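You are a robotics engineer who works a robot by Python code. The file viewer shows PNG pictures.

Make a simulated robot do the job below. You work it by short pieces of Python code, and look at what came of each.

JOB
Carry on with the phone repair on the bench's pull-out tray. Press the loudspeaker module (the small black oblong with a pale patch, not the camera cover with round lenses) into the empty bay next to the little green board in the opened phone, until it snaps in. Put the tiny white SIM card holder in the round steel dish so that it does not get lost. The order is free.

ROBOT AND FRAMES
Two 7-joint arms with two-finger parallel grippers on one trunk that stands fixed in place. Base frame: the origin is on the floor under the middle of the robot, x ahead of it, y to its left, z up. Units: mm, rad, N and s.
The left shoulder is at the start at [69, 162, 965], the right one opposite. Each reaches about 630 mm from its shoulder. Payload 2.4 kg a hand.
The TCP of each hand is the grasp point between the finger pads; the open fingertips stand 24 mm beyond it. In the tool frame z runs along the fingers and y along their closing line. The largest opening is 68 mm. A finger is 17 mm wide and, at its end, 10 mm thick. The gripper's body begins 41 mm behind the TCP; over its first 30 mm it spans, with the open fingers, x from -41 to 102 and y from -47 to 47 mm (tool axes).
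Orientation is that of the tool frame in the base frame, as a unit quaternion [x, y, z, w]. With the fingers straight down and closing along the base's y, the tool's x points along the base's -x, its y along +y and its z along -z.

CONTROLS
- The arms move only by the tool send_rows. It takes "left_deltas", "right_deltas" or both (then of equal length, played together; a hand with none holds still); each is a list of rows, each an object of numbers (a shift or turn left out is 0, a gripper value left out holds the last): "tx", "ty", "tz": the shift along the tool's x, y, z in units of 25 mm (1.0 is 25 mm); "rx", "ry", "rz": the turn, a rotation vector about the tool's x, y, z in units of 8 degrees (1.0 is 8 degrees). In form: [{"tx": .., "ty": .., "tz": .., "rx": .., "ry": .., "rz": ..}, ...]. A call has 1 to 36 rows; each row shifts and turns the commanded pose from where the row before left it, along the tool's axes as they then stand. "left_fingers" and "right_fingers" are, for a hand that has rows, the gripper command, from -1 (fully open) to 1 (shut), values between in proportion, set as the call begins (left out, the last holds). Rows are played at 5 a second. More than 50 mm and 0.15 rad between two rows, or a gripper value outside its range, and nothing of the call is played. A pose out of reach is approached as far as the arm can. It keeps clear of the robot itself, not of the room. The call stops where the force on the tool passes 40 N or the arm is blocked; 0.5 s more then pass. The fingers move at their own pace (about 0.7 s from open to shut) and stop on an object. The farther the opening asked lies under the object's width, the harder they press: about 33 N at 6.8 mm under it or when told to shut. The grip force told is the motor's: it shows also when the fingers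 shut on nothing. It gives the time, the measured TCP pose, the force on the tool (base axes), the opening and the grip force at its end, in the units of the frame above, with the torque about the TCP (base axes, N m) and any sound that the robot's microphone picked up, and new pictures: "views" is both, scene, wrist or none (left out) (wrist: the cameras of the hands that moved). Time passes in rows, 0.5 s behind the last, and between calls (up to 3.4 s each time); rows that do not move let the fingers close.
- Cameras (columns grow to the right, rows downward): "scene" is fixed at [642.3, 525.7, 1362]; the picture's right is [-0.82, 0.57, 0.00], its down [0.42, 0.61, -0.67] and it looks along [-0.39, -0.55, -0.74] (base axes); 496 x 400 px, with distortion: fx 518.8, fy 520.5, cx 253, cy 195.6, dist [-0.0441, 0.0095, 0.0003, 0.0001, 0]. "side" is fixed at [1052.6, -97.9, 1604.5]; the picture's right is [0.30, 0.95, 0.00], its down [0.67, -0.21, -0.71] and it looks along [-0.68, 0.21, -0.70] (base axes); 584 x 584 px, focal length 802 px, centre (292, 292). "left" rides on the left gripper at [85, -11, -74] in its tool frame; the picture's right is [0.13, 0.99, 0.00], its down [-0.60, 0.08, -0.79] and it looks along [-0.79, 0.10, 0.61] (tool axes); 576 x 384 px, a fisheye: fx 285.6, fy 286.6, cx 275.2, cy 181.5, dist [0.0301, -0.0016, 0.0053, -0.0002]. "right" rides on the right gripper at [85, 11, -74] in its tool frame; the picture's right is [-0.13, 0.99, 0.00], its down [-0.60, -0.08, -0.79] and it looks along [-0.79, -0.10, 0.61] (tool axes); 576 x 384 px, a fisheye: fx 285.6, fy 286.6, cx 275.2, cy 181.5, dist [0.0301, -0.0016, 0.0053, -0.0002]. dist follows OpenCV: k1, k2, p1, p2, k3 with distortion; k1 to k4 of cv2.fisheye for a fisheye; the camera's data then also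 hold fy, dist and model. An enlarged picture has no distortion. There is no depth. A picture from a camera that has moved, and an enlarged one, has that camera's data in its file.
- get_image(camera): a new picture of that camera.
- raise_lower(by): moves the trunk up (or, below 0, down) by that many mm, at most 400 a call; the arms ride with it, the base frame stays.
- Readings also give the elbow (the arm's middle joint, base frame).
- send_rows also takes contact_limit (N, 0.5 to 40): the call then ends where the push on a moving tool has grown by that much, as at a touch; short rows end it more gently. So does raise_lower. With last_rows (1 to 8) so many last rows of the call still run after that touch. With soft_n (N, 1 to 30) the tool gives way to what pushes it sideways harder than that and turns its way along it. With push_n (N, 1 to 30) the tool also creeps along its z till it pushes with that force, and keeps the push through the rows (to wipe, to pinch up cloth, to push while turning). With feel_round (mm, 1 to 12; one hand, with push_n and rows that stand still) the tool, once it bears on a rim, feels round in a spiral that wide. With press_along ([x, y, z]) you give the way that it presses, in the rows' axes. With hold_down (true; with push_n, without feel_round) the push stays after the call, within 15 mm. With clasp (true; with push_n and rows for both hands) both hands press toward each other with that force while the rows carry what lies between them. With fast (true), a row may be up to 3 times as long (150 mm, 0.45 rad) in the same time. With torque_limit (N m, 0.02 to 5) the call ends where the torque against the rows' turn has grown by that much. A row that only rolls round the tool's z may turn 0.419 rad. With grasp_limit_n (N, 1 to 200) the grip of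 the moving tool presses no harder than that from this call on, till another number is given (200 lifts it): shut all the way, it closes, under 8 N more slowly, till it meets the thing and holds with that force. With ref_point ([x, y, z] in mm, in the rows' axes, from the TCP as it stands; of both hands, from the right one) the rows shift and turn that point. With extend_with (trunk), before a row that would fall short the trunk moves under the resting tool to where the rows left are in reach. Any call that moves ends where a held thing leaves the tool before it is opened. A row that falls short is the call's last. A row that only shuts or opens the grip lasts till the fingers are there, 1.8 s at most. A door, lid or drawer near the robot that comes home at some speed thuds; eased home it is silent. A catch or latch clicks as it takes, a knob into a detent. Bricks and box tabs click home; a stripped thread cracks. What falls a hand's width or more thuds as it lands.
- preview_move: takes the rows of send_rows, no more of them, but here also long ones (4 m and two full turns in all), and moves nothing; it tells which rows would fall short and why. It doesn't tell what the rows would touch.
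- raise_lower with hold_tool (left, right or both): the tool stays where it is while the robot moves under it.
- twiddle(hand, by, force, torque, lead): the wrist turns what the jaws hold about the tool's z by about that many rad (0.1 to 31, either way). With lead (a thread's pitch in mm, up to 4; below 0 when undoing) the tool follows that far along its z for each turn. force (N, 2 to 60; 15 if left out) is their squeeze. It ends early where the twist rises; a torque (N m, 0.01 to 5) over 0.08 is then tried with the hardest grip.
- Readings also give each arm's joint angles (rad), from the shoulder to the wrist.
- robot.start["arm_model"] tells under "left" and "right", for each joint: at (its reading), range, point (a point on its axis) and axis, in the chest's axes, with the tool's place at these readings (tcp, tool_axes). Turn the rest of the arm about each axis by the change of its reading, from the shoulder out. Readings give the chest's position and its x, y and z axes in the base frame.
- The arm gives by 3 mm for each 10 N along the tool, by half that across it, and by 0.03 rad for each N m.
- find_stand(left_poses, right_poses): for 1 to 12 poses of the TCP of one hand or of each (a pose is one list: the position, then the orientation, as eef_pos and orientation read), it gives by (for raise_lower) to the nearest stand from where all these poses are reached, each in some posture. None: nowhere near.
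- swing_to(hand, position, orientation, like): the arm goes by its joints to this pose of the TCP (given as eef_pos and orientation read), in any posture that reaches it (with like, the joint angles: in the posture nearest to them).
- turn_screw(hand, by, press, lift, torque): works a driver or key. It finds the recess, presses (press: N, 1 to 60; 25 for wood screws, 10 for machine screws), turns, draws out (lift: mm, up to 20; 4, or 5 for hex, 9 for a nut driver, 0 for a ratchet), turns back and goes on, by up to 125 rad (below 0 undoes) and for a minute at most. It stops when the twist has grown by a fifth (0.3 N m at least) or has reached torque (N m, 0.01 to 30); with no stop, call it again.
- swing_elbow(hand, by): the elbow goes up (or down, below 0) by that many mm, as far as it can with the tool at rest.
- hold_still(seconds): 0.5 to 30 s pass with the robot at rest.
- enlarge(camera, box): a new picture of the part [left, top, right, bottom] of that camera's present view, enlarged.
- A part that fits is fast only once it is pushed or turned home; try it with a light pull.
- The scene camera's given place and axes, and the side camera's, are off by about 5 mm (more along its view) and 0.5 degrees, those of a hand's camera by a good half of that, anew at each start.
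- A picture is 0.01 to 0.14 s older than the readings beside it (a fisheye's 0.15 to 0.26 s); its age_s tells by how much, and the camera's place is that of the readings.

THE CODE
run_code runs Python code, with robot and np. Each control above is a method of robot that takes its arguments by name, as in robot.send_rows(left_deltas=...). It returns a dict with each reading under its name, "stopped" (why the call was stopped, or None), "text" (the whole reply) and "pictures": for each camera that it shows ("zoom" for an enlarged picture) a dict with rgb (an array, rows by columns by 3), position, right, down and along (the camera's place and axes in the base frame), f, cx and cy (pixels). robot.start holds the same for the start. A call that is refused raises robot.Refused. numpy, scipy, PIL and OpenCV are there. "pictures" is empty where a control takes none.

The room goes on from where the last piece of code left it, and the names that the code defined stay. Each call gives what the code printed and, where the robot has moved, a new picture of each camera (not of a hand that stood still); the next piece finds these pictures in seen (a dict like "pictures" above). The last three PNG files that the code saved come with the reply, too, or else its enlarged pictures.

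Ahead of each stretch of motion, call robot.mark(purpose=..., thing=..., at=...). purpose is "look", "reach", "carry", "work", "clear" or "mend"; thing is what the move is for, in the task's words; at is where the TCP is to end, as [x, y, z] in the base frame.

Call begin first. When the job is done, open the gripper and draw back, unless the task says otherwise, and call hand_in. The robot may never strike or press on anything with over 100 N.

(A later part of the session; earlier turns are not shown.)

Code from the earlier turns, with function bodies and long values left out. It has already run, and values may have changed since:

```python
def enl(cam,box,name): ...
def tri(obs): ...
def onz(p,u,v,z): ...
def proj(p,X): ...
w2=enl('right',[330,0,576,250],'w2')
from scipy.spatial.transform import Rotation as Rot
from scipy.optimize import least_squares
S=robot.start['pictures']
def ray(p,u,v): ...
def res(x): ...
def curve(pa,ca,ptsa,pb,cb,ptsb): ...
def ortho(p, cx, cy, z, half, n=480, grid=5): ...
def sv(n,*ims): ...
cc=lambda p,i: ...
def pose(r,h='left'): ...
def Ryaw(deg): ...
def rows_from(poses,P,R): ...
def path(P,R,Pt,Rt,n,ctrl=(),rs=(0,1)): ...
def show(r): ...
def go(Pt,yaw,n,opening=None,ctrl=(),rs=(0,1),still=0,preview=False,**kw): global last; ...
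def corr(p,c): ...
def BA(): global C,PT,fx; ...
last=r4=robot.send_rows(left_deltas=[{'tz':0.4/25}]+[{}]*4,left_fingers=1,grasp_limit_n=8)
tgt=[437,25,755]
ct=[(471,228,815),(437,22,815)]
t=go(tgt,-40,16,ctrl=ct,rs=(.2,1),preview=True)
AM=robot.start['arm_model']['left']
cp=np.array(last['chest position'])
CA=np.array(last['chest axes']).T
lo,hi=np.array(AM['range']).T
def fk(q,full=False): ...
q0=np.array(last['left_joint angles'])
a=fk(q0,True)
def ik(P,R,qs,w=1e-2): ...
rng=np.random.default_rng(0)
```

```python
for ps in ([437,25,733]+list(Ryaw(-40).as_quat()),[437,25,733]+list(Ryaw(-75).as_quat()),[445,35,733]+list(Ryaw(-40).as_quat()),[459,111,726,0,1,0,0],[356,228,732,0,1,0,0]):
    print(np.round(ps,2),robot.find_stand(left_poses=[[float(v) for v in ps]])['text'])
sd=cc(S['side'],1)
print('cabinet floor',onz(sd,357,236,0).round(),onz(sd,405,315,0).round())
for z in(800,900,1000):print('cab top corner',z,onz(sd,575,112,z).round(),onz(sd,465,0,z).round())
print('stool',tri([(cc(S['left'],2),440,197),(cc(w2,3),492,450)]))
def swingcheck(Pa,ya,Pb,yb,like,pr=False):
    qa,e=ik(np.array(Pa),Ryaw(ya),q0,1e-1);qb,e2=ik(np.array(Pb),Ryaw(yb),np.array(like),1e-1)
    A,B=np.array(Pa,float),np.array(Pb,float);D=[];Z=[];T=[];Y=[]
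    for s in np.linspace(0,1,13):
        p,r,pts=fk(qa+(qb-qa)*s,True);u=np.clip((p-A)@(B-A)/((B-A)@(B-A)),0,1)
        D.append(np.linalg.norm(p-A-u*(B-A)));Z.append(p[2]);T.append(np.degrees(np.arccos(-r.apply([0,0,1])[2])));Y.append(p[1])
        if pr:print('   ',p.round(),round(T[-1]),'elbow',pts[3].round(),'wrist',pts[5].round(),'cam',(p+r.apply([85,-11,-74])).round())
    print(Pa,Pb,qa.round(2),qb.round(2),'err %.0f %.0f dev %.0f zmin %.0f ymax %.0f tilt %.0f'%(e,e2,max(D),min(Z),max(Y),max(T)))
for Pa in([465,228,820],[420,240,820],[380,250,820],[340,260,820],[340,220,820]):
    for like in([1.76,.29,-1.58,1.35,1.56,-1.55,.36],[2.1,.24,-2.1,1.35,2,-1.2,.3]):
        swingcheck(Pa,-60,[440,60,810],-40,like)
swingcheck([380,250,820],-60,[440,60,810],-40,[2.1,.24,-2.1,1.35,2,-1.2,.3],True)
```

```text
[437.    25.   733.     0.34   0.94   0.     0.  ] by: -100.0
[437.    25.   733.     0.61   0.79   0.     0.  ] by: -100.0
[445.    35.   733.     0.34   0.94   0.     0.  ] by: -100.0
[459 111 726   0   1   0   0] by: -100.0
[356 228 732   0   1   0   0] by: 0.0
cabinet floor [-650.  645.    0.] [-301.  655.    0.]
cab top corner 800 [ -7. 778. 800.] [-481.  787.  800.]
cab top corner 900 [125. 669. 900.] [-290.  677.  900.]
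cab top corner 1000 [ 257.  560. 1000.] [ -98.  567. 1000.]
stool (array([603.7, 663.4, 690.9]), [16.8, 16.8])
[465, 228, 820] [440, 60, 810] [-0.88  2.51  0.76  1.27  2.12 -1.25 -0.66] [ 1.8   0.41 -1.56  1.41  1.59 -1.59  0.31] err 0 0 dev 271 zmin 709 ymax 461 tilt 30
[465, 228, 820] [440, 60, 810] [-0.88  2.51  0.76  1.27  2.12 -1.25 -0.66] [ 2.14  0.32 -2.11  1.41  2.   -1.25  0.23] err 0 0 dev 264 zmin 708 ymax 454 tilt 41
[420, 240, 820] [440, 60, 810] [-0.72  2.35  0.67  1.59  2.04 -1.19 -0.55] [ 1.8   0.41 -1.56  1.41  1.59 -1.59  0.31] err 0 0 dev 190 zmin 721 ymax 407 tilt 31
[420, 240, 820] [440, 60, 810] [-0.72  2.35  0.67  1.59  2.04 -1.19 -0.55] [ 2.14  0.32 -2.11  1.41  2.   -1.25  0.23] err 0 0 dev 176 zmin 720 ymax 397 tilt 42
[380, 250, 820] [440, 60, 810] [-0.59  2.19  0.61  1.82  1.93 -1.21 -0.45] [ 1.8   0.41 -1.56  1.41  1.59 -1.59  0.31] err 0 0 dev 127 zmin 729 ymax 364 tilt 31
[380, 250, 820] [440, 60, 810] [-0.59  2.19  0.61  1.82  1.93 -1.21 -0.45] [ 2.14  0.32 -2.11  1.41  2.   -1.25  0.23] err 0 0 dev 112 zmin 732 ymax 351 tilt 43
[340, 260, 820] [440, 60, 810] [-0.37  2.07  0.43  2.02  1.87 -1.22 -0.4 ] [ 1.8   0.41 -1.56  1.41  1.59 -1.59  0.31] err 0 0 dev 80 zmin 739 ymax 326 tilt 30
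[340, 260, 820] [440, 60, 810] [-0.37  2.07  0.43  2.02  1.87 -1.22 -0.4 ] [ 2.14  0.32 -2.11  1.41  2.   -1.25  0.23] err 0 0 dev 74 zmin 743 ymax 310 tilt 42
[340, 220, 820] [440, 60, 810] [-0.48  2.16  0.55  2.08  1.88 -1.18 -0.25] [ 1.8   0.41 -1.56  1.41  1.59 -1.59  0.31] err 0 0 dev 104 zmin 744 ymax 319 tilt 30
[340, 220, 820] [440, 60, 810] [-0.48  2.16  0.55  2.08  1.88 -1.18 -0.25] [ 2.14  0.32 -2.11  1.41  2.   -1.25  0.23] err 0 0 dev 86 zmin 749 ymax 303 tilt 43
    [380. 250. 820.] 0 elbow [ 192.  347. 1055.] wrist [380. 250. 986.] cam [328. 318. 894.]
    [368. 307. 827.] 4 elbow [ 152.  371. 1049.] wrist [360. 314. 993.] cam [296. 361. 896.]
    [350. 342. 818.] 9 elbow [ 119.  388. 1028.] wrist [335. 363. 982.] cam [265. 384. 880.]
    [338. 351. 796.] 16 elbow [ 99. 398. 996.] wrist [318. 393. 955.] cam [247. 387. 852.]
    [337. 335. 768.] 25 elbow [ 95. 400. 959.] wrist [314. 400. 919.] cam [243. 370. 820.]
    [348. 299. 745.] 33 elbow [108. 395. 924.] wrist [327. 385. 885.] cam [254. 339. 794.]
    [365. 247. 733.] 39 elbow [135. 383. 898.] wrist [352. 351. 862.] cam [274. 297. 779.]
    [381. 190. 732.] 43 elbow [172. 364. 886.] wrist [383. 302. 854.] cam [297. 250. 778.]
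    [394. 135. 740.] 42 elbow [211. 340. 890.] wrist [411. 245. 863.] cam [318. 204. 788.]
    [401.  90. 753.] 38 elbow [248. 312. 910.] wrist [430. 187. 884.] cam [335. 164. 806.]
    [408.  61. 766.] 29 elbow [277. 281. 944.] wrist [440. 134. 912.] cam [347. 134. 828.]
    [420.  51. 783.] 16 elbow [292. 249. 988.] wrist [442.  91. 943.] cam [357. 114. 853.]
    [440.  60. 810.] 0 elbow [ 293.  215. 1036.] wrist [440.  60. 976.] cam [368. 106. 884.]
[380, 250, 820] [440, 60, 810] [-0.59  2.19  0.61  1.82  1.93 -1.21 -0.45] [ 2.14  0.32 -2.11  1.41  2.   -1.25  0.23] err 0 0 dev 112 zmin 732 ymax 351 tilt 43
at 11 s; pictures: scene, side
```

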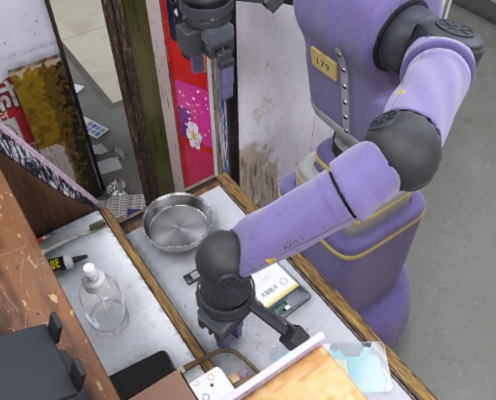

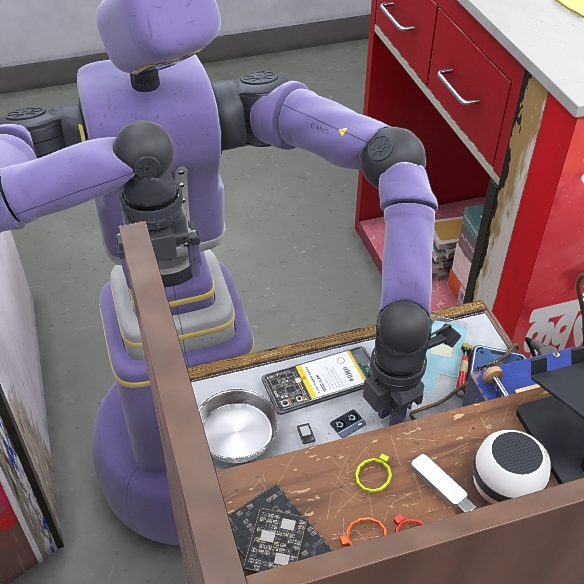

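```python
for Pa in([420,225,860],[400,225,860],[400,225,900],[380,220,880],[400,190,880],[420,225,920]):
    for like in([1.55,.26,-1.27,1.35,1.3,-1.76,.33],[1.76,.29,-1.58,1.35,1.56,-1.55,.36]):
        swingcheck(Pa,-60,[438,30,805],-40,like)
swingcheck([400,225,900],-60,[438,30,805],-40,[1.66,.29,-1.43,1.35,1.44,-1.65,.35],True)
```

```text
[420, 225, 860] [438, 30, 805] [-0.65  2.38  0.72  1.58  2.09 -1.3  -0.52] [ 1.58  0.28 -1.24  1.36  1.33 -1.8   0.33] err 0 0 dev 213 zmin 716 ymax 413 tilt 28
[420, 225, 860] [438, 30, 805] [-0.65  2.38  0.72  1.58  2.09 -1.3  -0.52] [ 1.79  0.31 -1.57  1.36  1.58 -1.58  0.35] err 0 0 dev 203 zmin 725 ymax 405 tilt 34
code21:13: RuntimeWarning: invalid value encountered in arccos
  D.append(np.linalg.norm(p-A-u*(B-A)));Z.append(p[2]);T.append(np.degrees(np.arccos(-r.apply([0,0,1])[2])));Y.append(p[1])
[400, 225, 860] [438, 30, 805] [-0.58  2.32  0.69  1.71  2.06 -1.29 -0.46] [ 1.58  0.28 -1.24  1.36  1.33 -1.8   0.33] err 0 0 dev 185 zmin 723 ymax 391 tilt 28
[400, 225, 860] [438, 30, 805] [-0.58  2.32  0.69  1.71  2.06 -1.29 -0.46] [ 1.79  0.31 -1.57  1.36  1.58 -1.58  0.35] err 0 0 dev 175 zmin 732 ymax 381 tilt 34
[400, 225, 900] [438, 30, 805] [-0.51  2.33  0.74  1.65  2.12 -1.42 -0.5 ] [ 1.58  0.28 -1.24  1.36  1.33 -1.8   0.33] err 0 0 dev 199 zmin 733 ymax 395 tilt 29
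[400, 225, 900] [438, 30, 805] [-0.51  2.33  0.74  1.65  2.12 -1.42 -0.5 ] [ 1.79  0.31 -1.57  1.36  1.58 -1.58  0.35] err 0 0 dev 185 zmin 742 ymax 385 tilt 34
[380, 220, 880] [438, 30, 805] [-0.48  2.28  0.69  1.81  2.07 -1.35 -0.41] [ 1.58  0.28 -1.24  1.36  1.33 -1.8   0.33] err 0 0 dev 169 zmin 736 ymax 371 tilt 28
[380, 220, 880] [438, 30, 805] [-0.48  2.28  0.69  1.81  2.07 -1.35 -0.41] [ 1.79  0.31 -1.57  1.36  1.58 -1.58  0.35] err 0 0 dev 156 zmin 745 ymax 360 tilt 34
[400, 190, 880] [438, 30, 805] [-0.56  2.42  0.74  1.71  2.13 -1.31 -0.39] [ 1.58  0.28 -1.24  1.36  1.33 -1.8   0.33] err 0 0 dev 216 zmin 733 ymax 390 tilt 28
[400, 190, 880] [438, 30, 805] [-0.56  2.42  0.74  1.71  2.13 -1.31 -0.39] [ 1.79  0.31 -1.57  1.36  1.58 -1.58  0.35] err 0 0 dev 204 zmin 742 ymax 381 tilt 34
[420, 225, 920] [438, 30, 805] [-0.55  2.41  0.78  1.47  2.16 -1.48 -0.57] [ 1.58  0.28 -1.24  1.36  1.33 -1.8   0.33] err 0 0 dev 235 zmin 729 ymax 420 tilt 29
[420, 225, 920] [438, 30, 805] [-0.55  2.41  0.78  1.47  2.16 -1.48 -0.57] [ 1.79  0.31 -1.57  1.36  1.58 -1.58  0.35] err 0 0 dev 223 zmin 739 ymax 413 tilt 34
    [400. 225. 900.] 0 elbow [ 201.  321. 1087.] wrist [ 400.  225. 1066.] cam [348. 293. 974.]
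    [388. 296. 910.] 3 elbow [ 162.  351. 1079.] wrist [ 378.  298. 1075.] cam [315. 348. 979.]
    [366. 350. 901.] 6 elbow [ 129.  375. 1057.] wrist [ 350.  359. 1066.] cam [281. 387. 965.]
    [346. 382. 875.] 10 elbow [ 105.  391. 1025.] wrist [ 327.  405. 1038.] cam [254. 409. 936.]
    [334. 390. 838.] 15 elbow [ 95. 399. 986.] wrist [315. 429. 998.] cam [241. 412. 898.]
    [335. 374. 799.] 21 elbow [100. 399. 946.] wrist [320. 432. 954.] cam [243. 397. 860.]
    [349. 339. 766.] 27 elbow [118. 390. 911.] wrist [340. 412. 914.] cam [259. 368. 829.]
    [369. 288. 745.] 30 elbow [148. 374. 884.] wrist [371. 372. 888.] cam [284. 327. 809.]
    [391. 230. 738.] 31 elbow [185. 350. 871.] wrist [405. 316. 880.] cam [312. 277. 804.]
    [410. 170. 744.] 29 elbow [224. 320. 872.] wrist [434. 247. 889.] cam [337. 224. 812.]
    [423. 114. 759.] 23 elbow [260. 285. 887.] wrist [451. 173. 912.] cam [355. 171. 830.]
    [432.  67. 780.] 13 elbow [288. 247. 914.] wrist [452.  99. 942.] cam [364. 121. 854.]
Traceback (most recent call last):
  File "code22", line 5, in <module>
    swingcheck([400,225,900],-60,[438,30,805],-40,[1.66,.29,-1.43,1.35,1.44,-1.65,.35],True)
    ~~~~~~~~~~^^^^^^^^^^^^^^^^^^^^^^^^^^^^^^^^^^^^^^^^^^^^^^^^^^^^^^^^^^^^^^^^^^^^^^^^^^^^^^
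  File "code21", line 14, in swingcheck
    if pr:print('   ',p.round(),round(T[-1]),'elbow',pts[3].round(),'wrist',pts[5].round(),'cam',(p+r.apply([85,-11,-74])).round())
                                ~~~~~^^^^^^^
ValueError: cannot convert float NaN to integer
at 11 s; pictures: none, as the robot has not moved
```

```python
def sw(qa,qb):
    A=fk(qa)[0];B=fk(qb)[0];D=[];Z=[];T=[];Ps=[]
    for s in np.linspace(0,1,15):
        p,r=fk(qa+(qb-qa)*s);u=np.clip((p-A)@(B-A)/((B-A)@(B-A)),0,1)
        D.append(np.linalg.norm(p-A-u*(B-A)));Z.append(p[2]);T.append(np.degrees(np.arccos(min(1,-r.apply([0,0,1])[2]))));Ps.append(p)
    return max(D),min(Z),min(A[2],B[2])-min(Z),max(T),np.linalg.norm(np.diff(Ps,axis=0),axis=1).sum()
QA={Pa:ik(np.array(Pa),Ryaw(-60),q0,1e-1)[0] for Pa in[(x,y,z) for x in(330,360,390) for y in(220,260) for z in(850,890,930)]}
likes=[[1.79,.31,-1.57,1.35,1.58,-1.58,.36],[2.1,.24,-2.1,1.35,2,-1.2,.3],[2.25,.15,-2.4,1.35,2.3,-1.1,.15]]
QB={(Pb,i):ik(np.array(Pb),Ryaw(-40),np.array(l),1e-1)[0] for Pb in[(438,30,800),(438,30,820),(438,30,840)] for i,l in enumerate(likes)}
out=[]
for Pa,qa in QA.items():
    for kb,qb in QB.items():
        d,zm,sk,tl,L=sw(qa,qb)
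        if d<185 and sk<44 and zm>760: out.append((round(L+np.linalg.norm(np.array(Pa)-pose(last)[0])),Pa,kb,round(d),round(zm),round(sk),round(tl)))
for o in sorted(out)[:25]:print(o)
for k,q in QB.items():print(k,q.round(2),fk(q,True)[2][3].round())
```

```text
(621, (330, 220, 850), ((438, 30, 800), 1), 79, 761, 39, 46)
(636, (330, 260, 850), ((438, 30, 800), 2), 77, 762, 38, 54)
(637, (330, 220, 850), ((438, 30, 820), 2), 74, 777, 43, 55)
(641, (330, 260, 890), ((438, 30, 820), 1), 83, 786, 34, 47)
(645, (330, 220, 850), ((438, 30, 800), 2), 77, 768, 32, 55)
(648, (330, 220, 890), ((438, 30, 840), 1), 84, 801, 39, 48)
(648, (330, 260, 890), ((438, 30, 800), 1), 85, 774, 26, 46)
(654, (330, 220, 890), ((438, 30, 820), 1), 88, 791, 29, 48)
(657, (330, 260, 890), ((438, 30, 800), 0), 106, 761, 39, 34)
(660, (330, 260, 890), ((438, 30, 840), 2), 73, 801, 39, 55)
(661, (330, 220, 890), ((438, 30, 800), 1), 92, 778, 22, 48)
(668, (330, 260, 890), ((438, 30, 820), 2), 74, 792, 28, 55)
(670, (330, 220, 890), ((438, 30, 840), 2), 72, 808, 32, 57)
(672, (330, 220, 890), ((438, 30, 820), 0), 111, 776, 44, 35)
(676, (330, 220, 890), ((438, 30, 800), 0), 116, 764, 36, 35)
(678, (330, 220, 890), ((438, 30, 820), 2), 76, 793, 27, 57)
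(678, (330, 260, 890), ((438, 30, 800), 2), 76, 775, 25, 55)
(688, (330, 220, 890), ((438, 30, 800), 2), 80, 776, 24, 57)
(693, (330, 260, 930), ((438, 30, 840), 1), 96, 810, 30, 48)
(698, (360, 220, 890), ((438, 30, 820), 1), 113, 778, 42, 48)
(700, (330, 260, 930), ((438, 30, 820), 1), 98, 800, 20, 48)
(702, (330, 220, 930), ((438, 30, 840), 1), 103, 816, 24, 49)
(705, (360, 220, 890), ((438, 30, 800), 1), 117, 766, 34, 47)
(708, (330, 220, 930), ((438, 30, 820), 1), 106, 803, 17, 49)
(708, (330, 260, 930), ((438, 30, 800), 1), 101, 785, 15, 48)
((438, 30, 800), 0) [ 1.78  0.31 -1.57  1.36  1.58 -1.57  0.35] [305. 209. 966.]
((438, 30, 800), 1) [ 2.11  0.22 -2.09  1.36  2.01 -1.23  0.27] [ 299.  192. 1030.]
((438, 30, 800), 2) [ 2.26  0.11 -2.37  1.36  2.29 -1.06  0.15] [ 291.  169. 1059.]
((438, 30, 820), 0) [ 1.82  0.31 -1.55  1.35  1.61 -1.61  0.35] [305. 208. 976.]
((438, 30, 820), 1) [ 2.15  0.23 -2.07  1.35  2.03 -1.28  0.26] [ 296.  193. 1039.]
((438, 30, 820), 2) [ 2.3   0.12 -2.35  1.35  2.31 -1.11  0.14] [ 286.  170. 1068.]
((438, 30, 840), 0) [ 1.86  0.3  -1.53  1.34  1.64 -1.65  0.35] [305. 207. 986.]
((438, 30, 840), 1) [ 2.18  0.24 -2.04  1.34  2.05 -1.33  0.26] [ 293.  194. 1047.]
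((438, 30, 840), 2) [ 2.34  0.13 -2.32  1.34  2.34 -1.16  0.13] [ 282.  172. 1077.]
at 11 s; pictures: none, as the robot has not moved
```

```python
tgt=[340,235,890];ct=[(468,228,815)]
t=go(tgt,-60,12,ctrl=ct,rs=(.2,1),preview=True)
if 'every row' in t:
    robot.mark(purpose='carry',thing='SIM card holder to the round steel dish',at=[437,25,733])
    r5=go(tgt,-60,12,ctrl=ct,rs=(.2,1))
    d1=enl('left',[235,90,315,165],'d1')
    qa=np.array(last['left_joint angles']);qb=ik(np.array([438,30,810]),Ryaw(-40),np.array([2.02,.27,-1.92,1.35,1.87,-1.36,.3]),1e-1)[0]
    print(qb.round(2),sw(qa,qb))
    for s in np.linspace(0,1,11):
        p,r,pts=fk(qa+(qb-qa)*s,True);print(p.round(),pts[3].round(),pts[5].round(),(p+r.apply([85,-11,-74])).round())
```

```text
every row is in reach
time: 14.0
left_eef_pos: [338.5, 233.8, 888.2]
left_orientation: [0.501, 0.865, 0.001, 0.003]
left_wrist_force: [0.4, 0.2, -0.2]
left_ft_torque: [0.0, 0.02, 0.0]
left_opening: 14.3
left_grip_force: 9.6
left_joint angles: [-0.267, 2.112, 0.611, 2.033, 2.025, -1.419, -0.335]
left_elbow: [149.1, 356.4, 1075.6]
right_eef_pos: [326.2, -35.0, 934.2]
right_orientation: [0.001, 1.0, 0.0, 0.0]
right_wrist_force: [0.4, -1.0, -0.1]
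right_ft_torque: [0.04, 0.0, 0.0]
right_opening: 67.9
right_grip_force: 0.0
right_joint angles: [2.082, 0.463, -1.347, 1.89, -1.189, 1.812, -1.634]
right_elbow: [280.8, -245.0, 1037.5]
left joints allow a turn about the tool's z of: [2.618, -3.665]
trunk travel left (down, up): [-181.0, 668.0]
chest position: [55.4, 1.3, 968.1]
chest axes: [[0.9787, -0.0002, -0.2053], [0.0, 1.0, -0.0013], [0.2053, 0.0012, 0.9787]]
yaw/tilts [-60.16  -0.36  -0.07]
d1 (576, 576, 3) {'position': array([284.6, 303.9, 962.7]), 'right': array([0.7954, 0.606 , 0.0079]), 'down': array([ 0.3619, -0.4852,  0.796 ]), 'along': array([ 0.4862, -0.6302, -0.6053]), 'f': 1980.4, 'cx': 289.1, 'cy': 673.1, 'age_s': 0.188}
[ 2.03  0.27 -1.92  1.36  1.87 -1.36  0.31] (np.float64(96.03585139967959), np.float64(777.649113476987), np.float64(32.350886400983654), np.float64(42.71030051424822), np.float64(432.1287620923182))
[334. 232. 890.] [ 150.  358. 1076.] [ 332.  232. 1056.] [281. 300. 963.]
[332. 278. 884.] [ 115.  382. 1048.] [ 322.  299. 1048.] [259. 337. 946.]
[331. 301. 862.] [  96.  396. 1008.] [ 313.  347. 1020.] [245. 352. 914.]
[337. 297. 831.] [ 96. 400. 964.] [316. 368. 980.] [246. 346. 878.]
[352. 267. 803.] [116. 394. 924.] [335. 361. 939.] [261. 319. 846.]
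[372. 217. 784.] [151. 377. 897.] [366. 326. 910.] [286. 277. 827.]
[389. 158. 778.] [194. 352. 887.] [400. 270. 900.] [311. 227. 822.]
[399. 101. 779.] [237. 320. 898.] [427. 204. 907.] [331. 176. 830.]
[406.  57. 784.] [273. 283. 926.] [440. 136. 926.] [345. 131. 844.]
[417.  33. 792.] [296. 243. 967.] [442.  76. 950.] [355.  97. 862.]
[438.  30. 810.] [ 301.  201. 1015.] [438.  30. 976.] [366.  76. 884.]
at 14 s; pictures: scene, left, side, d1.png
```

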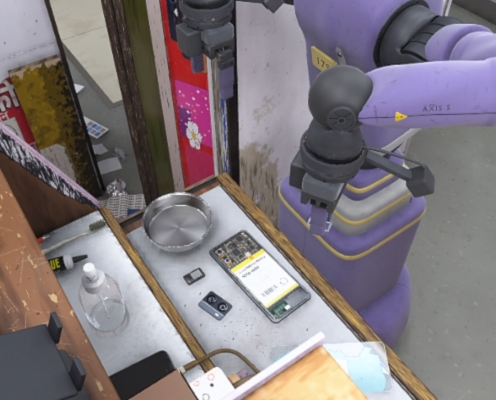

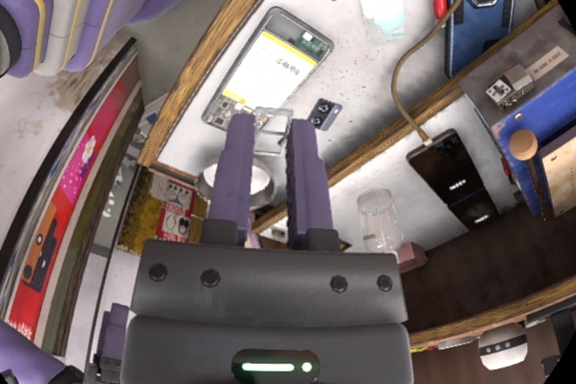

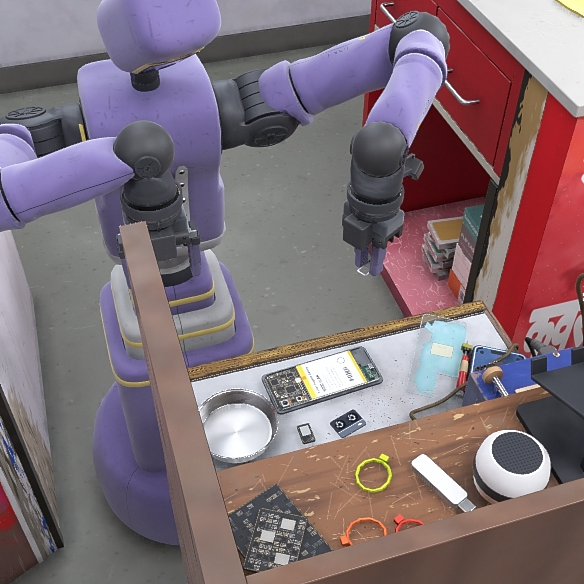

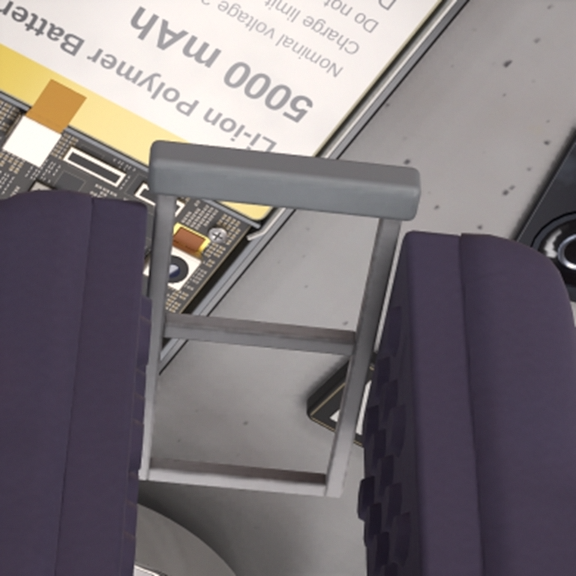

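```python
try:
    last=r6=robot.swing_to(hand='left',position=[438,30,812],orientation=[float(v) for v in Ryaw(-40).as_quat()],like=[float(v) for v in qb]);show(last)
    d1=enl('left',[150,0,400,200],'d1');d2=enl('right',[280,35,400,135],'d2')
except robot.Refused as e: print('refused',e)
```

```text
refused it found no way there; nothing moved
at 14 s; pictures: scene, side
```

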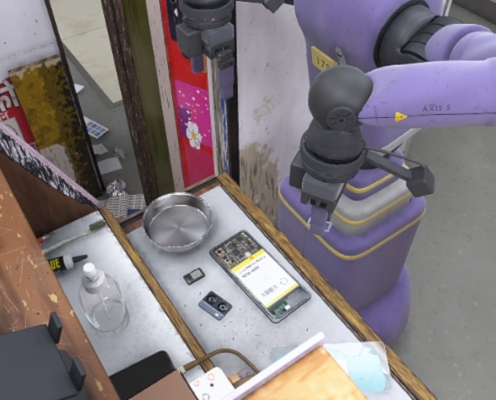

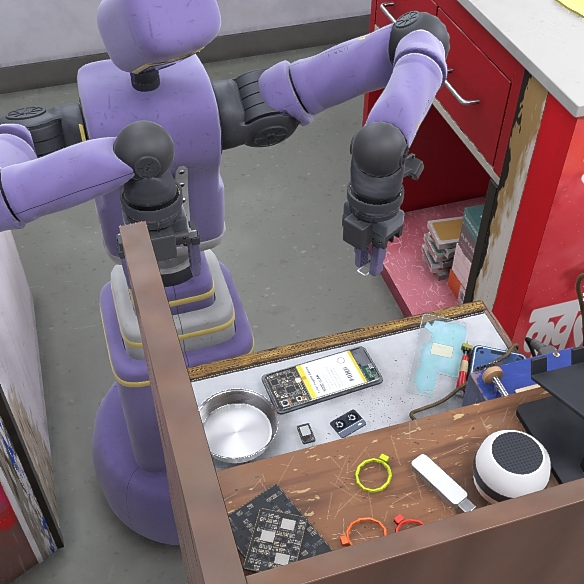

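```python
done=False
for Pb in([438,60,820],[432,100,830],[415,140,845],[385,190,860]):
    for lk in([2.05,.3,-1.92,1.4,1.87,-1.36,.3],[1.8,.35,-1.55,1.4,1.6,-1.6,.3]):
        qb=ik(np.array(Pb),Ryaw(-45),np.array(lk),1e-1)[0];s=sw(qa,qb);print(Pb,qb.round(2),np.round(s))
        if s[1]<772: continue
        try:
            last=r6=robot.swing_to(hand='left',position=Pb,orientation=[float(v) for v in Ryaw(-45).as_quat()],like=[float(v) for v in qb]);show(last);done=True;break
        except robot.Refused as e: print('refused',e)
    if done:break
if done: d1=enl('left',[150,0,400,200],'d1');d2=enl('right',[280,35,400,135],'d2')
```

```text
[438, 60, 820] [ 2.06  0.38 -1.92  1.43  1.87 -1.38  0.19] [ 91. 786.  34.  40. 403.]
refused it found no way there; nothing moved
[438, 60, 820] [ 1.82  0.41 -1.55  1.42  1.6  -1.62  0.23] [104. 779.  41.  32. 418.]
refused it found no way there; nothing moved
[432, 100, 830] [ 2.1   0.53 -1.93  1.53  1.87 -1.4   0.14] [ 84. 796.  34.  36. 364.]
refused it found no way there; nothing moved
[432, 100, 830] [ 1.84  0.56 -1.53  1.53  1.62 -1.64  0.18] [ 95. 792.  38.  29. 374.]
refused it found no way there; nothing moved
[415, 140, 845] [ 2.17  0.7  -1.94  1.66  1.86 -1.44  0.11] [ 78. 811.  34.  32. 317.]
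refused it found no way there; nothing moved
[415, 140, 845] [ 1.86  0.73 -1.51  1.66  1.65 -1.69  0.15] [ 88. 811.  34.  25. 322.]
refused it found no way there; nothing moved
[385, 190, 860] [ 2.25  0.93 -1.94  1.83  1.84 -1.52  0.06] [ 78. 828.  32.  26. 261.]
refused it found no way there; nothing moved
[385, 190, 860] [ 1.9   0.96 -1.48  1.83  1.69 -1.74  0.1 ] [ 85. 831.  29.  19. 258.]
refused it found no way there; nothing moved
at 14 s; pictures: scene, side
```

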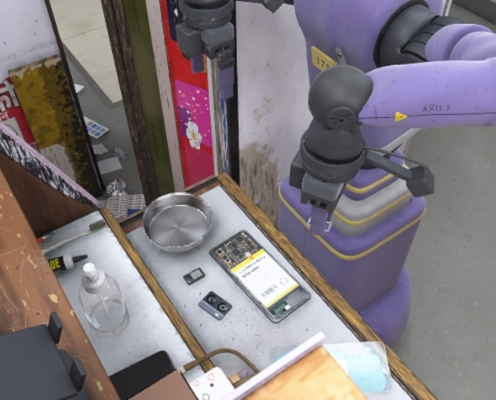

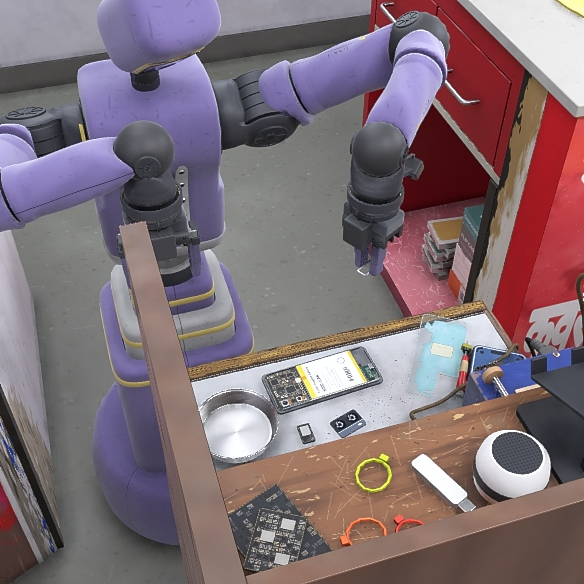

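```python
for Pb in([438,30,812],[438,60,820],[432,100,830],[415,140,845],[385,190,860]):
    print(Pb,robot.find_stand(left_poses=[Pb+[float(v) for v in Ryaw(-45).as_quat()]])['text'],end=' ');go(Pb,-45,14,preview=True)
for Pb in([438,30,812],[432,100,830],[385,190,860],[350,220,880]):
    for q3 in(-1.6,-1.3,-1.0,-.8):
        P=np.array(Pb);R=Ryaw(-45)
        def f(q):
            p,r=fk(q);return np.r_[p-P,200*(r*R.inv()).as_rotvec(),10*(q[2]-q3)]
        s=least_squares(f,[1.8,.35,-1.55,1.4,1.6,-1.6,.3],bounds=(lo+.05,hi-.05));print(Pb,s.x.round(2),round(s.cost,2),np.round(sw(qa,s.x)))
```

```text
[438, 30, 812] by: 0.0 left hand would fall short: row 10, 11, 12, 13, 14 (row 10: joint 1, 2 at its end (1 is at the shoulder); short by 23.0 mm and 0.017 rad; another posture of the arm reaches the last pose; with extend_with the robot looks for a place from which the rows are in reach)
[438, 60, 820] by: 0.0 left hand would fall short: row 11, 12, 13 (row 11: joint 1, 2 at its end (1 is at the shoulder); short by 19.0 mm and 0.017 rad; another posture of the arm reaches the last pose; with extend_with the robot looks for a place from which the rows are in reach)
[432, 100, 830] by: 0.0 left hand would fall short: row 13 (row 13: joint 1, 2 at its end (1 is at the shoulder); short by 5.0 mm and 0.0 rad; another posture of the arm reaches the last pose; with extend_with the robot looks for a place from which the rows are in reach)
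[415, 140, 845] by: 0.0 every row is in reach
[385, 190, 860] by: 0.0 every row is in reach
[438, 30, 812] [ 1.83  0.31 -1.6   1.36  1.63 -1.57  0.26] 0.0 [108. 771.  41.  35. 447.]
[438, 30, 812] [ 1.64  0.29 -1.3   1.36  1.39 -1.77  0.25] 0.0 [121. 763.  49.  30. 474.]
[438, 30, 812] [ 1.46  0.21 -1.01  1.36  1.14 -1.96  0.19] 0.01 [135. 753.  59.  25. 506.]
[438, 30, 812] [ 1.46  0.21 -1.01  1.36  1.14 -1.96  0.19] 2.25 [135. 753.  59.  25. 506.]
[432, 100, 830] [ 1.88  0.56 -1.6   1.53  1.66 -1.6   0.18] 0.0 [ 93. 793.  37.  30. 371.]
[432, 100, 830] [ 1.68  0.54 -1.3   1.53  1.48 -1.79  0.18] 0.0 [102. 790.  40.  25. 388.]
[432, 100, 830] [ 1.51  0.48 -1.04  1.53  1.3  -1.96  0.15] 0.07 [112. 784.  46.  21. 408.]
[432, 100, 830] [ 1.51  0.48 -1.04  1.53  1.3  -1.96  0.15] 2.8 [112. 784.  45.  21. 408.]
[385, 190, 860] [ 1.99  0.96 -1.6   1.83  1.73 -1.68  0.09] 0.0 [ 84. 831.  29.  21. 257.]
[385, 190, 860] [ 1.76  0.94 -1.3   1.83  1.63 -1.82  0.11] 0.0 [ 87. 832.  28.  17. 261.]
[385, 190, 860] [ 1.57  0.89 -1.04  1.83  1.54 -1.96  0.11] 0.1 [ 91. 832.  28.  15. 267.]
[385, 190, 860] [ 1.57  0.9  -1.04  1.83  1.54 -1.96  0.11] 2.95 [ 91. 832.  28.  14. 267.]
[350, 220, 880] [ 2.08  1.13 -1.6   1.97  1.79 -1.75  0.07] 0.0 [ 82. 853.  27.  17. 212.]
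[350, 220, 880] [ 1.84  1.12 -1.3   1.97  1.73 -1.86  0.09] 0.0 [ 83. 855.  25.  14. 210.]
[350, 220, 880] [ 1.65  1.09 -1.06  1.97  1.68 -1.96  0.11] 0.19 [ 85. 856.  24.  12. 209.]
[350, 220, 880] [ 1.64  1.09 -1.06  1.97  1.67 -1.96  0.11] 3.39 [ 85. 856.  24.  12. 209.]
at 14 s; pictures: scene, side
```

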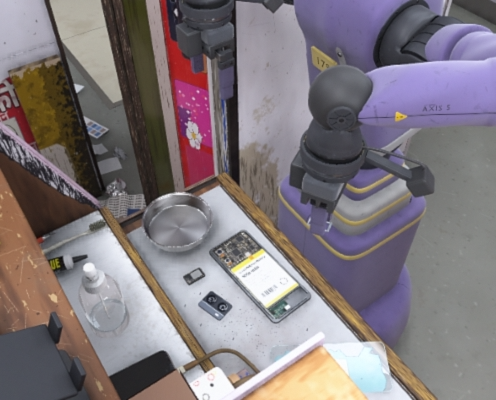

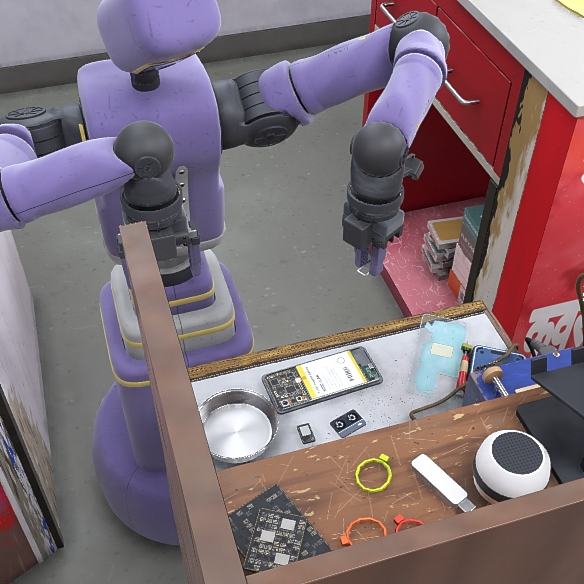

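```python
def ik3(Pb,yaw,q3):
    P=np.array(Pb);R=Ryaw(yaw)
    def f(q):
        p,r=fk(q);return np.r_[p-P,200*(r*R.inv()).as_rotvec(),10*(q[2]-q3)]
    return least_squares(f,[1.8,.35,-1.55,1.4,1.6,-1.6,.3],bounds=(lo+.05,hi-.05)).x
done=False
for Pb,q3 in([432,100,845],-1.2),([415,140,855],-1.2),([385,190,865],-1.3),([385,190,865],-1.12),([350,220,880],-1.3),([350,220,880],-1.12):
    qb=ik3(Pb,-50,q3);s=sw(qa,qb);print(Pb,qb.round(2),np.round(s))
    try:
        last=r6=robot.swing_to(hand='left',position=Pb,orientation=[float(v) for v in Ryaw(-50).as_quat()],like=[float(v) for v in qb]);show(last);done=True;break
    except robot.Refused as e: print('refused',e)
```

```text
[432, 100, 845] [ 1.66  0.52 -1.2   1.51  1.45 -1.87  0.09] [102. 797.  48.  24. 392.]
refused it found no way there; nothing moved
[415, 140, 855] [ 1.68  0.69 -1.2   1.65  1.52 -1.88  0.07] [ 93. 815.  40.  21. 334.]
refused it found no way there; nothing moved
[385, 190, 865] [ 1.78  0.94 -1.3   1.82  1.64 -1.83  0.02] [ 86. 835.  30.  17. 261.]
refused it found no way there; nothing moved
[385, 190, 865] [ 1.64  0.91 -1.12  1.82  1.58 -1.93  0.02] [ 89. 835.  30.  16. 264.]
refused it found no way there; nothing moved
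[350, 220, 880] [ 1.84  1.12 -1.3   1.97  1.73 -1.86  0.  ] [ 83. 855.  25.  14. 210.]
refused it found no way there; nothing moved
[350, 220, 880] [ 1.69  1.1  -1.12  1.97  1.69 -1.93  0.02] [ 84. 856.  24.  13. 209.]
refused it found no way there; nothing moved
at 14 s; pictures: scene, side
```

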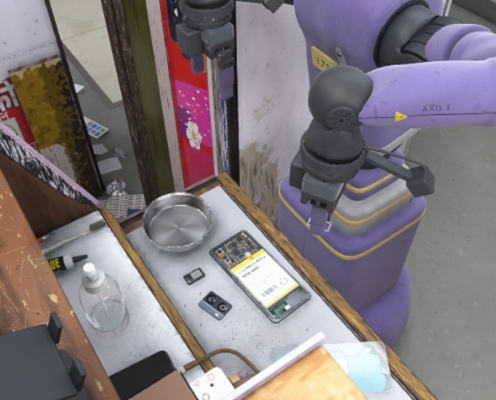

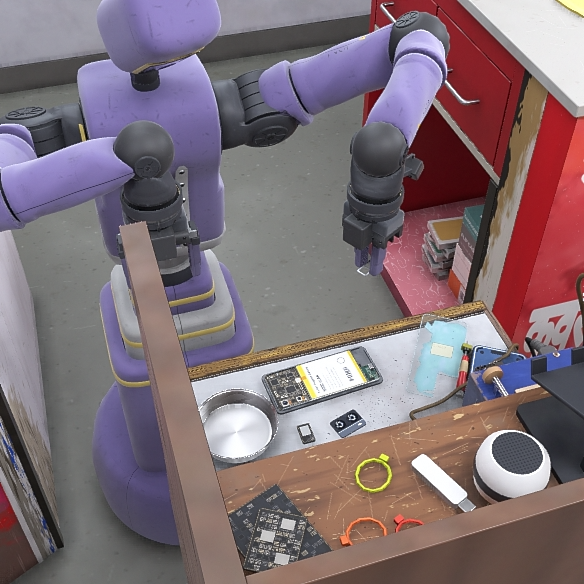

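```python
import time
t0=time.time()
P,R=pose(last)
for V in([290,300,800],[260,300,850],[250,340,800],[290,380,800],[220,300,800],[230,380,850]):
    ps=path(P,R,V,Ryaw(-45),9)+path(np.array(V,float),Ryaw(-45),[438,30,800],Ryaw(-45),16)+path(np.array([438,30,800.]),Ryaw(-45),[437,25,733],Ryaw(-45),5)
    print(V,robot.preview_move(left_deltas=rows_from(ps,P,R))['text'][:150])
for lean in(0,10,20,30):
    Rt=Rot.from_rotvec(np.radians(lean)*np.array([-.84,-.54,0]))*Ryaw(-57)
    tip=np.array([434,32,709.]);E=tip-Rt.apply([0,0,24])
    ps=path(P,R,E+[0,0,60],Rt,18)+path(E+[0,0,60],Rt,E,Rt,10)
    print(lean,Rt.apply([0,0,1]).round(2),robot.preview_move(left_deltas=rows_from(ps,P,R)+[{}]*3)['text'][:190])
print(time.time()-t0)
```

```text
[290, 300, 800] left hand would fall short: row 21, 22, 23, 24, 25, 27, 28, 29 (row 21: joint 1, 2 at its end (1 is at the shoulder); short by 21.0 mm and 0.0 rad; an
[260, 300, 850] left hand would fall short: row 21, 22, 23, 24, 25, 27, 28, 29 (row 21: joint 1, 2 at its end (1 is at the shoulder); short by 18.0 mm and 0.0 rad; an
[250, 340, 800] left hand would fall short: row 21, 22, 23, 24, 25, 27, 28, 29 (row 21: joint 1, 2 at its end (1 is at the shoulder); short by 12.0 mm and 0.0 rad; an
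[290, 380, 800] left hand would fall short: row 21, 22, 23, 24, 25, 27, 28, 29 (row 21: joint 1, 2 at its end (1 is at the shoulder); short by 11.0 mm and 0.0 rad; an
[220, 300, 800] every row is in reach
[230, 380, 850] left hand would fall short: row 21, 22, 23, 24, 25, 27, 28, 29 (row 21: joint 1, 2 at its end (1 is at the shoulder); short by 4.0 mm and 0.0 rad; ano
0 [ 0.  0. -1.] left hand would fall short: row 12, 13, 14, 15, 16, 17, 22, 24, 27 (row 12: joint 1, 2 at its end (1 is at the shoulder); short by 7.0 mm and 0.0 rad; another posture of the arm reaches the 
10 [ 0.09 -0.15 -0.98] left hand would fall short: row 14, 15, 16, 17, 22, 24, 26 (row 14: joint 1, 2 at its end (1 is at the shoulder); short by 9.0 mm and 0.0 rad; another posture of the arm reaches the last pos
20 [ 0.18 -0.29 -0.94] left hand would fall short: row 17, 21, 23, 25, 27 (row 17: joint 1, 2 at its end (1 is at the shoulder); short by 5.0 mm and 0.0 rad; another posture of the arm reaches the last pose; with 
30 [ 0.27 -0.42 -0.87] left hand would fall short: row 27 (row 27: joint 1, 2 at its end (1 is at the shoulder); short by 5.0 mm and 0.0 rad; another posture of the arm reaches the last pose; with extend_with the 
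8.791588306427002
at 14 s; pictures: scene, side
```

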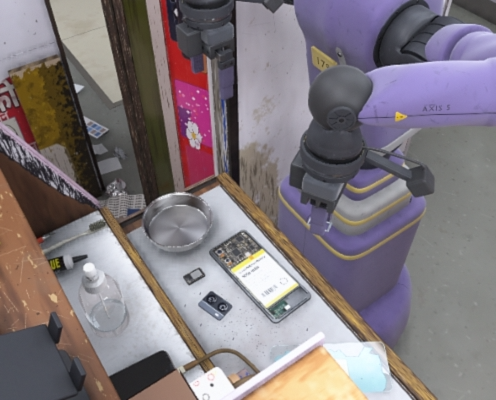

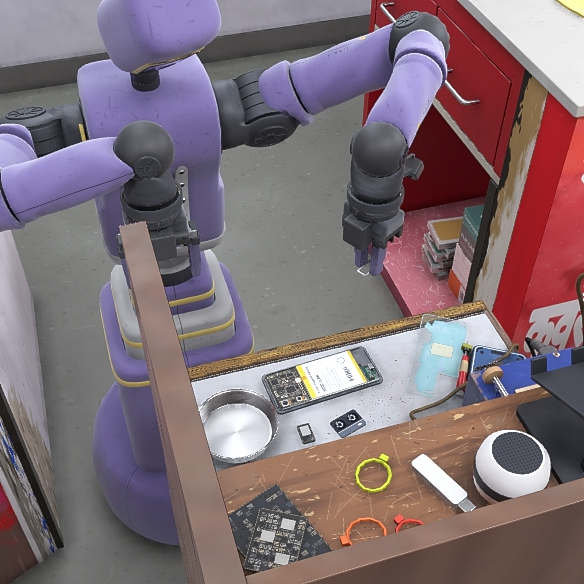

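```python
for V in([250,260,790],[230,260,800],[230,260,840],[240,285,780],[220,280,800],[220,300,830],[220,300,780],[200,300,800],[210,280,780],[220,320,800]):
    ps=path(P,R,V,Ryaw(-55),7);ps+=path(*ps[-1],[437,25,790],Ryaw(-40),14);ps+=path(*ps[-1],[437,25,733],Ryaw(-40),3)
    ps+=path(*ps[-1],[459,111,726],Ryaw(0),6,[(437,25,790),(459,111,790)]);ps+=path(*ps[-1],[356,228,731],Ryaw(3),6)
    print(V,robot.preview_move(left_deltas=rows_from(ps,P,R))['text'][:170])
```

```text
[250, 260, 790] left hand would fall short: row 17, 18, 19, 20, 21, 22, 23, 24, 25, 26, 27, 28, 29, 30, 31 (row 17: joint 1, 2 at its end (1 is at the shoulder); short by 18.0 mm and 0.0
[230, 260, 800] left hand would fall short: row 7, 8, 9 (row 7: joint 4 at its end (1 is at the shoulder); short by 8.0 mm and 0.0 rad; another posture of the arm reaches the last pose; 
[230, 260, 840] left hand would fall short: row 17, 18, 19, 20, 21, 22, 23, 24, 25, 26, 27, 28, 29, 30, 31 (row 17: joint 1, 2 at its end (1 is at the shoulder); short by 14.0 mm and 0.0
[240, 285, 780] left hand would fall short: row 17, 18, 19, 20, 21, 22, 23, 24, 25, 26, 27, 28, 29, 30, 31, 32 (row 17: joint 1, 2 at its end (1 is at the shoulder); short by 13.0 mm and
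[220, 280, 800] left hand would fall short: row 7, 8 (row 7: joint 4 at its end (1 is at the shoulder); short by 5.0 mm and 0.0 rad; another posture of the arm reaches the last pose; wit
[220, 300, 830] every row is in reach
[220, 300, 780] every row is in reach
[200, 300, 800] left hand would fall short: row 7, 8, 9, 10 (row 7: joint 4 at its end (1 is at the shoulder); short by 10.0 mm and 0.0 rad; another posture of the arm reaches the last p
[210, 280, 780] left hand would fall short: row 6, 7, 8, 9, 10 (row 6: the arm would meet the robot's body; short by 22.0 mm and 0.017 rad; another posture of the arm reaches the last po
[220, 320, 800] every row is in reach
at 14 s; pictures: scene, side
```

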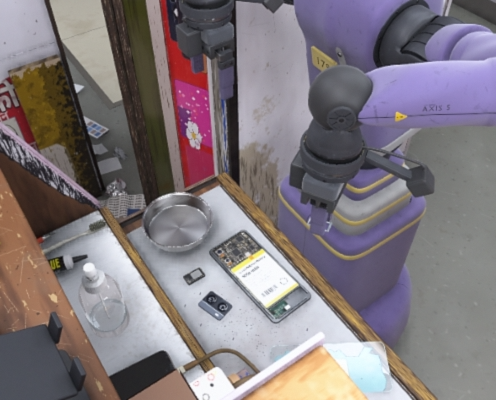

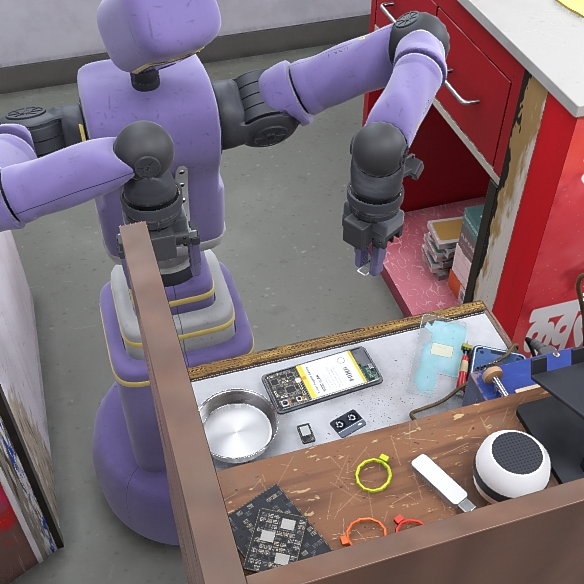

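```python
V=[217,303,800]
ps=path(P,R,V,Ryaw(-55),9);ps+=path(*ps[-1],[437,25,790],Ryaw(-40),16,[(380,100,815)])
t=robot.preview_move(left_deltas=rows_from(ps,P,R))['text'];print(t)
if 'every row' in t:
    go(V,-55,9)
    t=go([437,25,790],-40,16,ctrl=[(380,100,815)],preview=True)
    if 'every row' in t:
        r6=go([437,25,790],-40,16,ctrl=[(380,100,815)])
        d1=enl('left',[150,0,400,200],'d1');d2=enl('right',[280,35,400,135],'d2')
```

```text
left hand would fall short: row 20, 21, 22, 23, 24 (row 20: joint 1, 2 at its end (1 is at the shoulder); short by 21.0 mm and 0.017 rad; another posture of the arm reaches the last pose; with extend_with the robot looks for a place from which the rows are in reach)
at 14 s; pictures: scene, side
```

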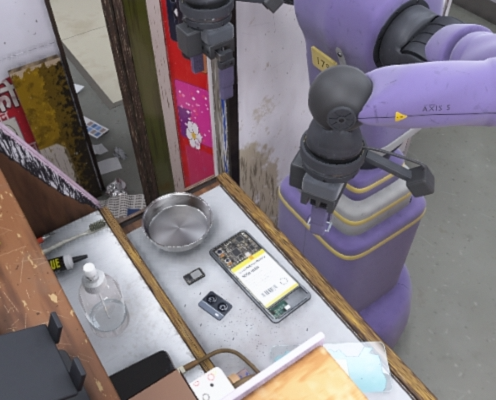

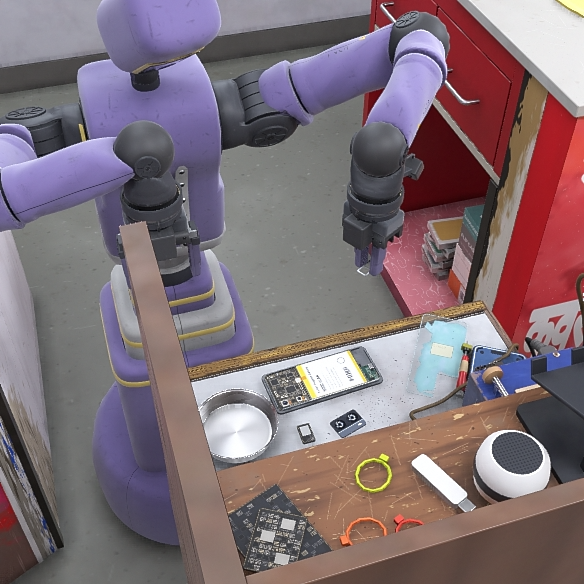

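```python
for V in([217,303,800],[217,303,780],[200,320,800],[200,320,780],[185,330,790],[170,340,790]):
    o=[]
    for ct in([],[(380,100,815)],[(330,280,780)],[(380,200,840)]):
        ps=path(P,R,V,Ryaw(-55),9);ps+=path(*ps[-1],[437,25,790],Ryaw(-40),16,ct)
        t=robot.preview_move(left_deltas=rows_from(ps,P,R))['text'];o.append('ok' if 'every row' in t else t[27:50])
    print(V,o)
```

```text
[217, 303, 800] ['ok', ' row 20, 21, 22, 23, 24', ' row 22, 23, 24, 25 (ro', ' row 21, 22, 23, 24, 25']
[217, 303, 780] ['ok', 'ok', 'ok', ' row 21, 22, 23, 24, 25']
[200, 320, 800] ['ok', 'ok', 'ok', ' row 21, 22, 23, 24, 25']
[200, 320, 780] ['ok', 'ok', 'ok', ' row 21, 22, 23, 24, 25']
[185, 330, 790] ['ok', 'ok', 'ok', ' row 21, 22, 23, 24, 25']
[170, 340, 790] [' row 14 (row 14: joint ', 'ok', 'ok', 'ok']
at 14 s; pictures: scene, side
```

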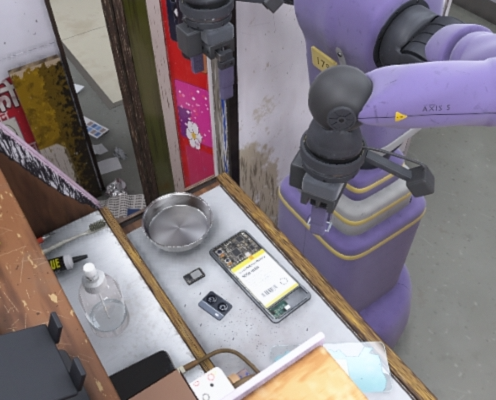

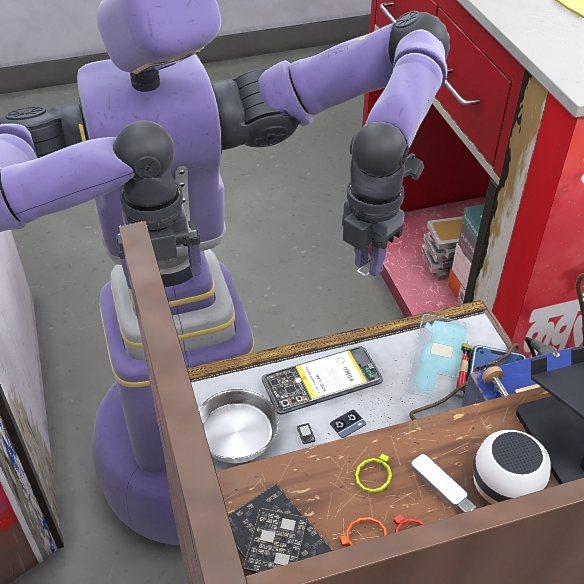

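```python
V=[205,315,780]
go(V,-55,9)
t=go([437,25,790],-40,16,preview=True)
if 'every row' in t:
    r6=go([437,25,790],-40,16)
    d1=enl('left',[150,0,400,200],'d1');d2=enl('right',[280,35,400,135],'d2')
```

```text
time: 16.6
left_eef_pos: [203.6, 313.7, 781.3]
left_orientation: [0.46, 0.888, 0.003, -0.002]
left_wrist_force: [0.2, 0.5, -0.8]
left_ft_torque: [-0.01, 0.02, 0.0]
left_opening: 14.3
left_grip_force: 8.7
left_joint angles: [0.668, 2.176, -0.923, 2.482, 1.641, -0.934, -0.473]
left_elbow: [29.4, 370.0, 1078.5]
right_eef_pos: [326.1, -35.0, 934.2]
right_orientation: [0.001, 1.0, 0.0, 0.0]
right_wrist_force: [0.7, -1.2, 0.1]
right_ft_torque: [0.01, -0.03, -0.03]
right_opening: 67.9
right_grip_force: 0.0
right_joint angles: [2.08, 0.463, -1.347, 1.887, -1.189, 1.813, -1.637]
right_elbow: [284.8, -244.3, 1040.7]
left joints allow a turn about the tool's z of: [2.443, -3.491]
trunk travel left (down, up): [-181.0, 668.0]
chest position: [53.9, 2.1, 968.6]
chest axes: [[0.9789, -0.0003, -0.2046], [0.0, 1.0, -0.0015], [0.2046, 0.0015, 0.9789]]
yaw/tilts [-54.77   0.05   0.41]
every row is in reach
time: 20.4
left_eef_pos: [438.9, 25.5, 791.0]
left_orientation: [0.344, 0.939, -0.001, -0.001]
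left_wrist_force: [0.6, 0.0, 0.2]
left_ft_torque: [0.03, 0.0, 0.0]
left_opening: 14.3
left_grip_force: 8.6
left_joint angles: [1.576, 0.274, -1.293, 1.375, 1.335, -1.747, 0.353]
left_elbow: [303.3, 204.6, 927.8]
right_eef_pos: [326.6, -35.7, 933.1]
right_orientation: [0.001, 1.0, 0.001, 0.001]
right_wrist_force: [-0.6, 0.3, 0.4]
right_ft_torque: [-0.05, 0.0, -0.01]
right_opening: 67.9
right_grip_force: 0.2
right_joint angles: [2.08, 0.463, -1.347, 1.895, -1.189, 1.81, -1.628]
right_elbow: [279.7, -247.9, 1040.2]
left joints allow a turn about the tool's z of: [3.316, -2.793]
trunk travel left (down, up): [-181.0, 668.0]
chest position: [56.0, -0.0, 968.0]
chest axes: [[0.9786, 0.0, -0.2056], [0.0, 1.0, 0.0002], [0.2056, -0.0002, 0.9786]]
yaw/tilts [-40.24   0.15  -0.07]
d1 (576, 576, 3) {'position': array([366.2,  72. , 866.8]), 'right': array([ 0.5423,  0.8402, -0.0024]), 'down': array([ 0.513 , -0.3288,  0.7929]), 'along': array([ 0.6654, -0.4312, -0.6093]), 'f': 536.8, 'cx': 288.3, 'cy': 477.7, 'age_s': 0.188}
d2 (576, 576, 3) {'position': array([ 241.2,  -24.4, 1007.4]), 'right': array([0.1318, 0.9912, 0.0012]), 'down': array([ 0.6045, -0.0813,  0.7925]), 'along': array([ 0.7856, -0.1037, -0.6099]), 'f': 1173.1, 'cx': -20.1, 'cy': 732.2, 'age_s': 0.228}
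at 20 s; pictures: scene, left, side, d1.png, d2.png
```

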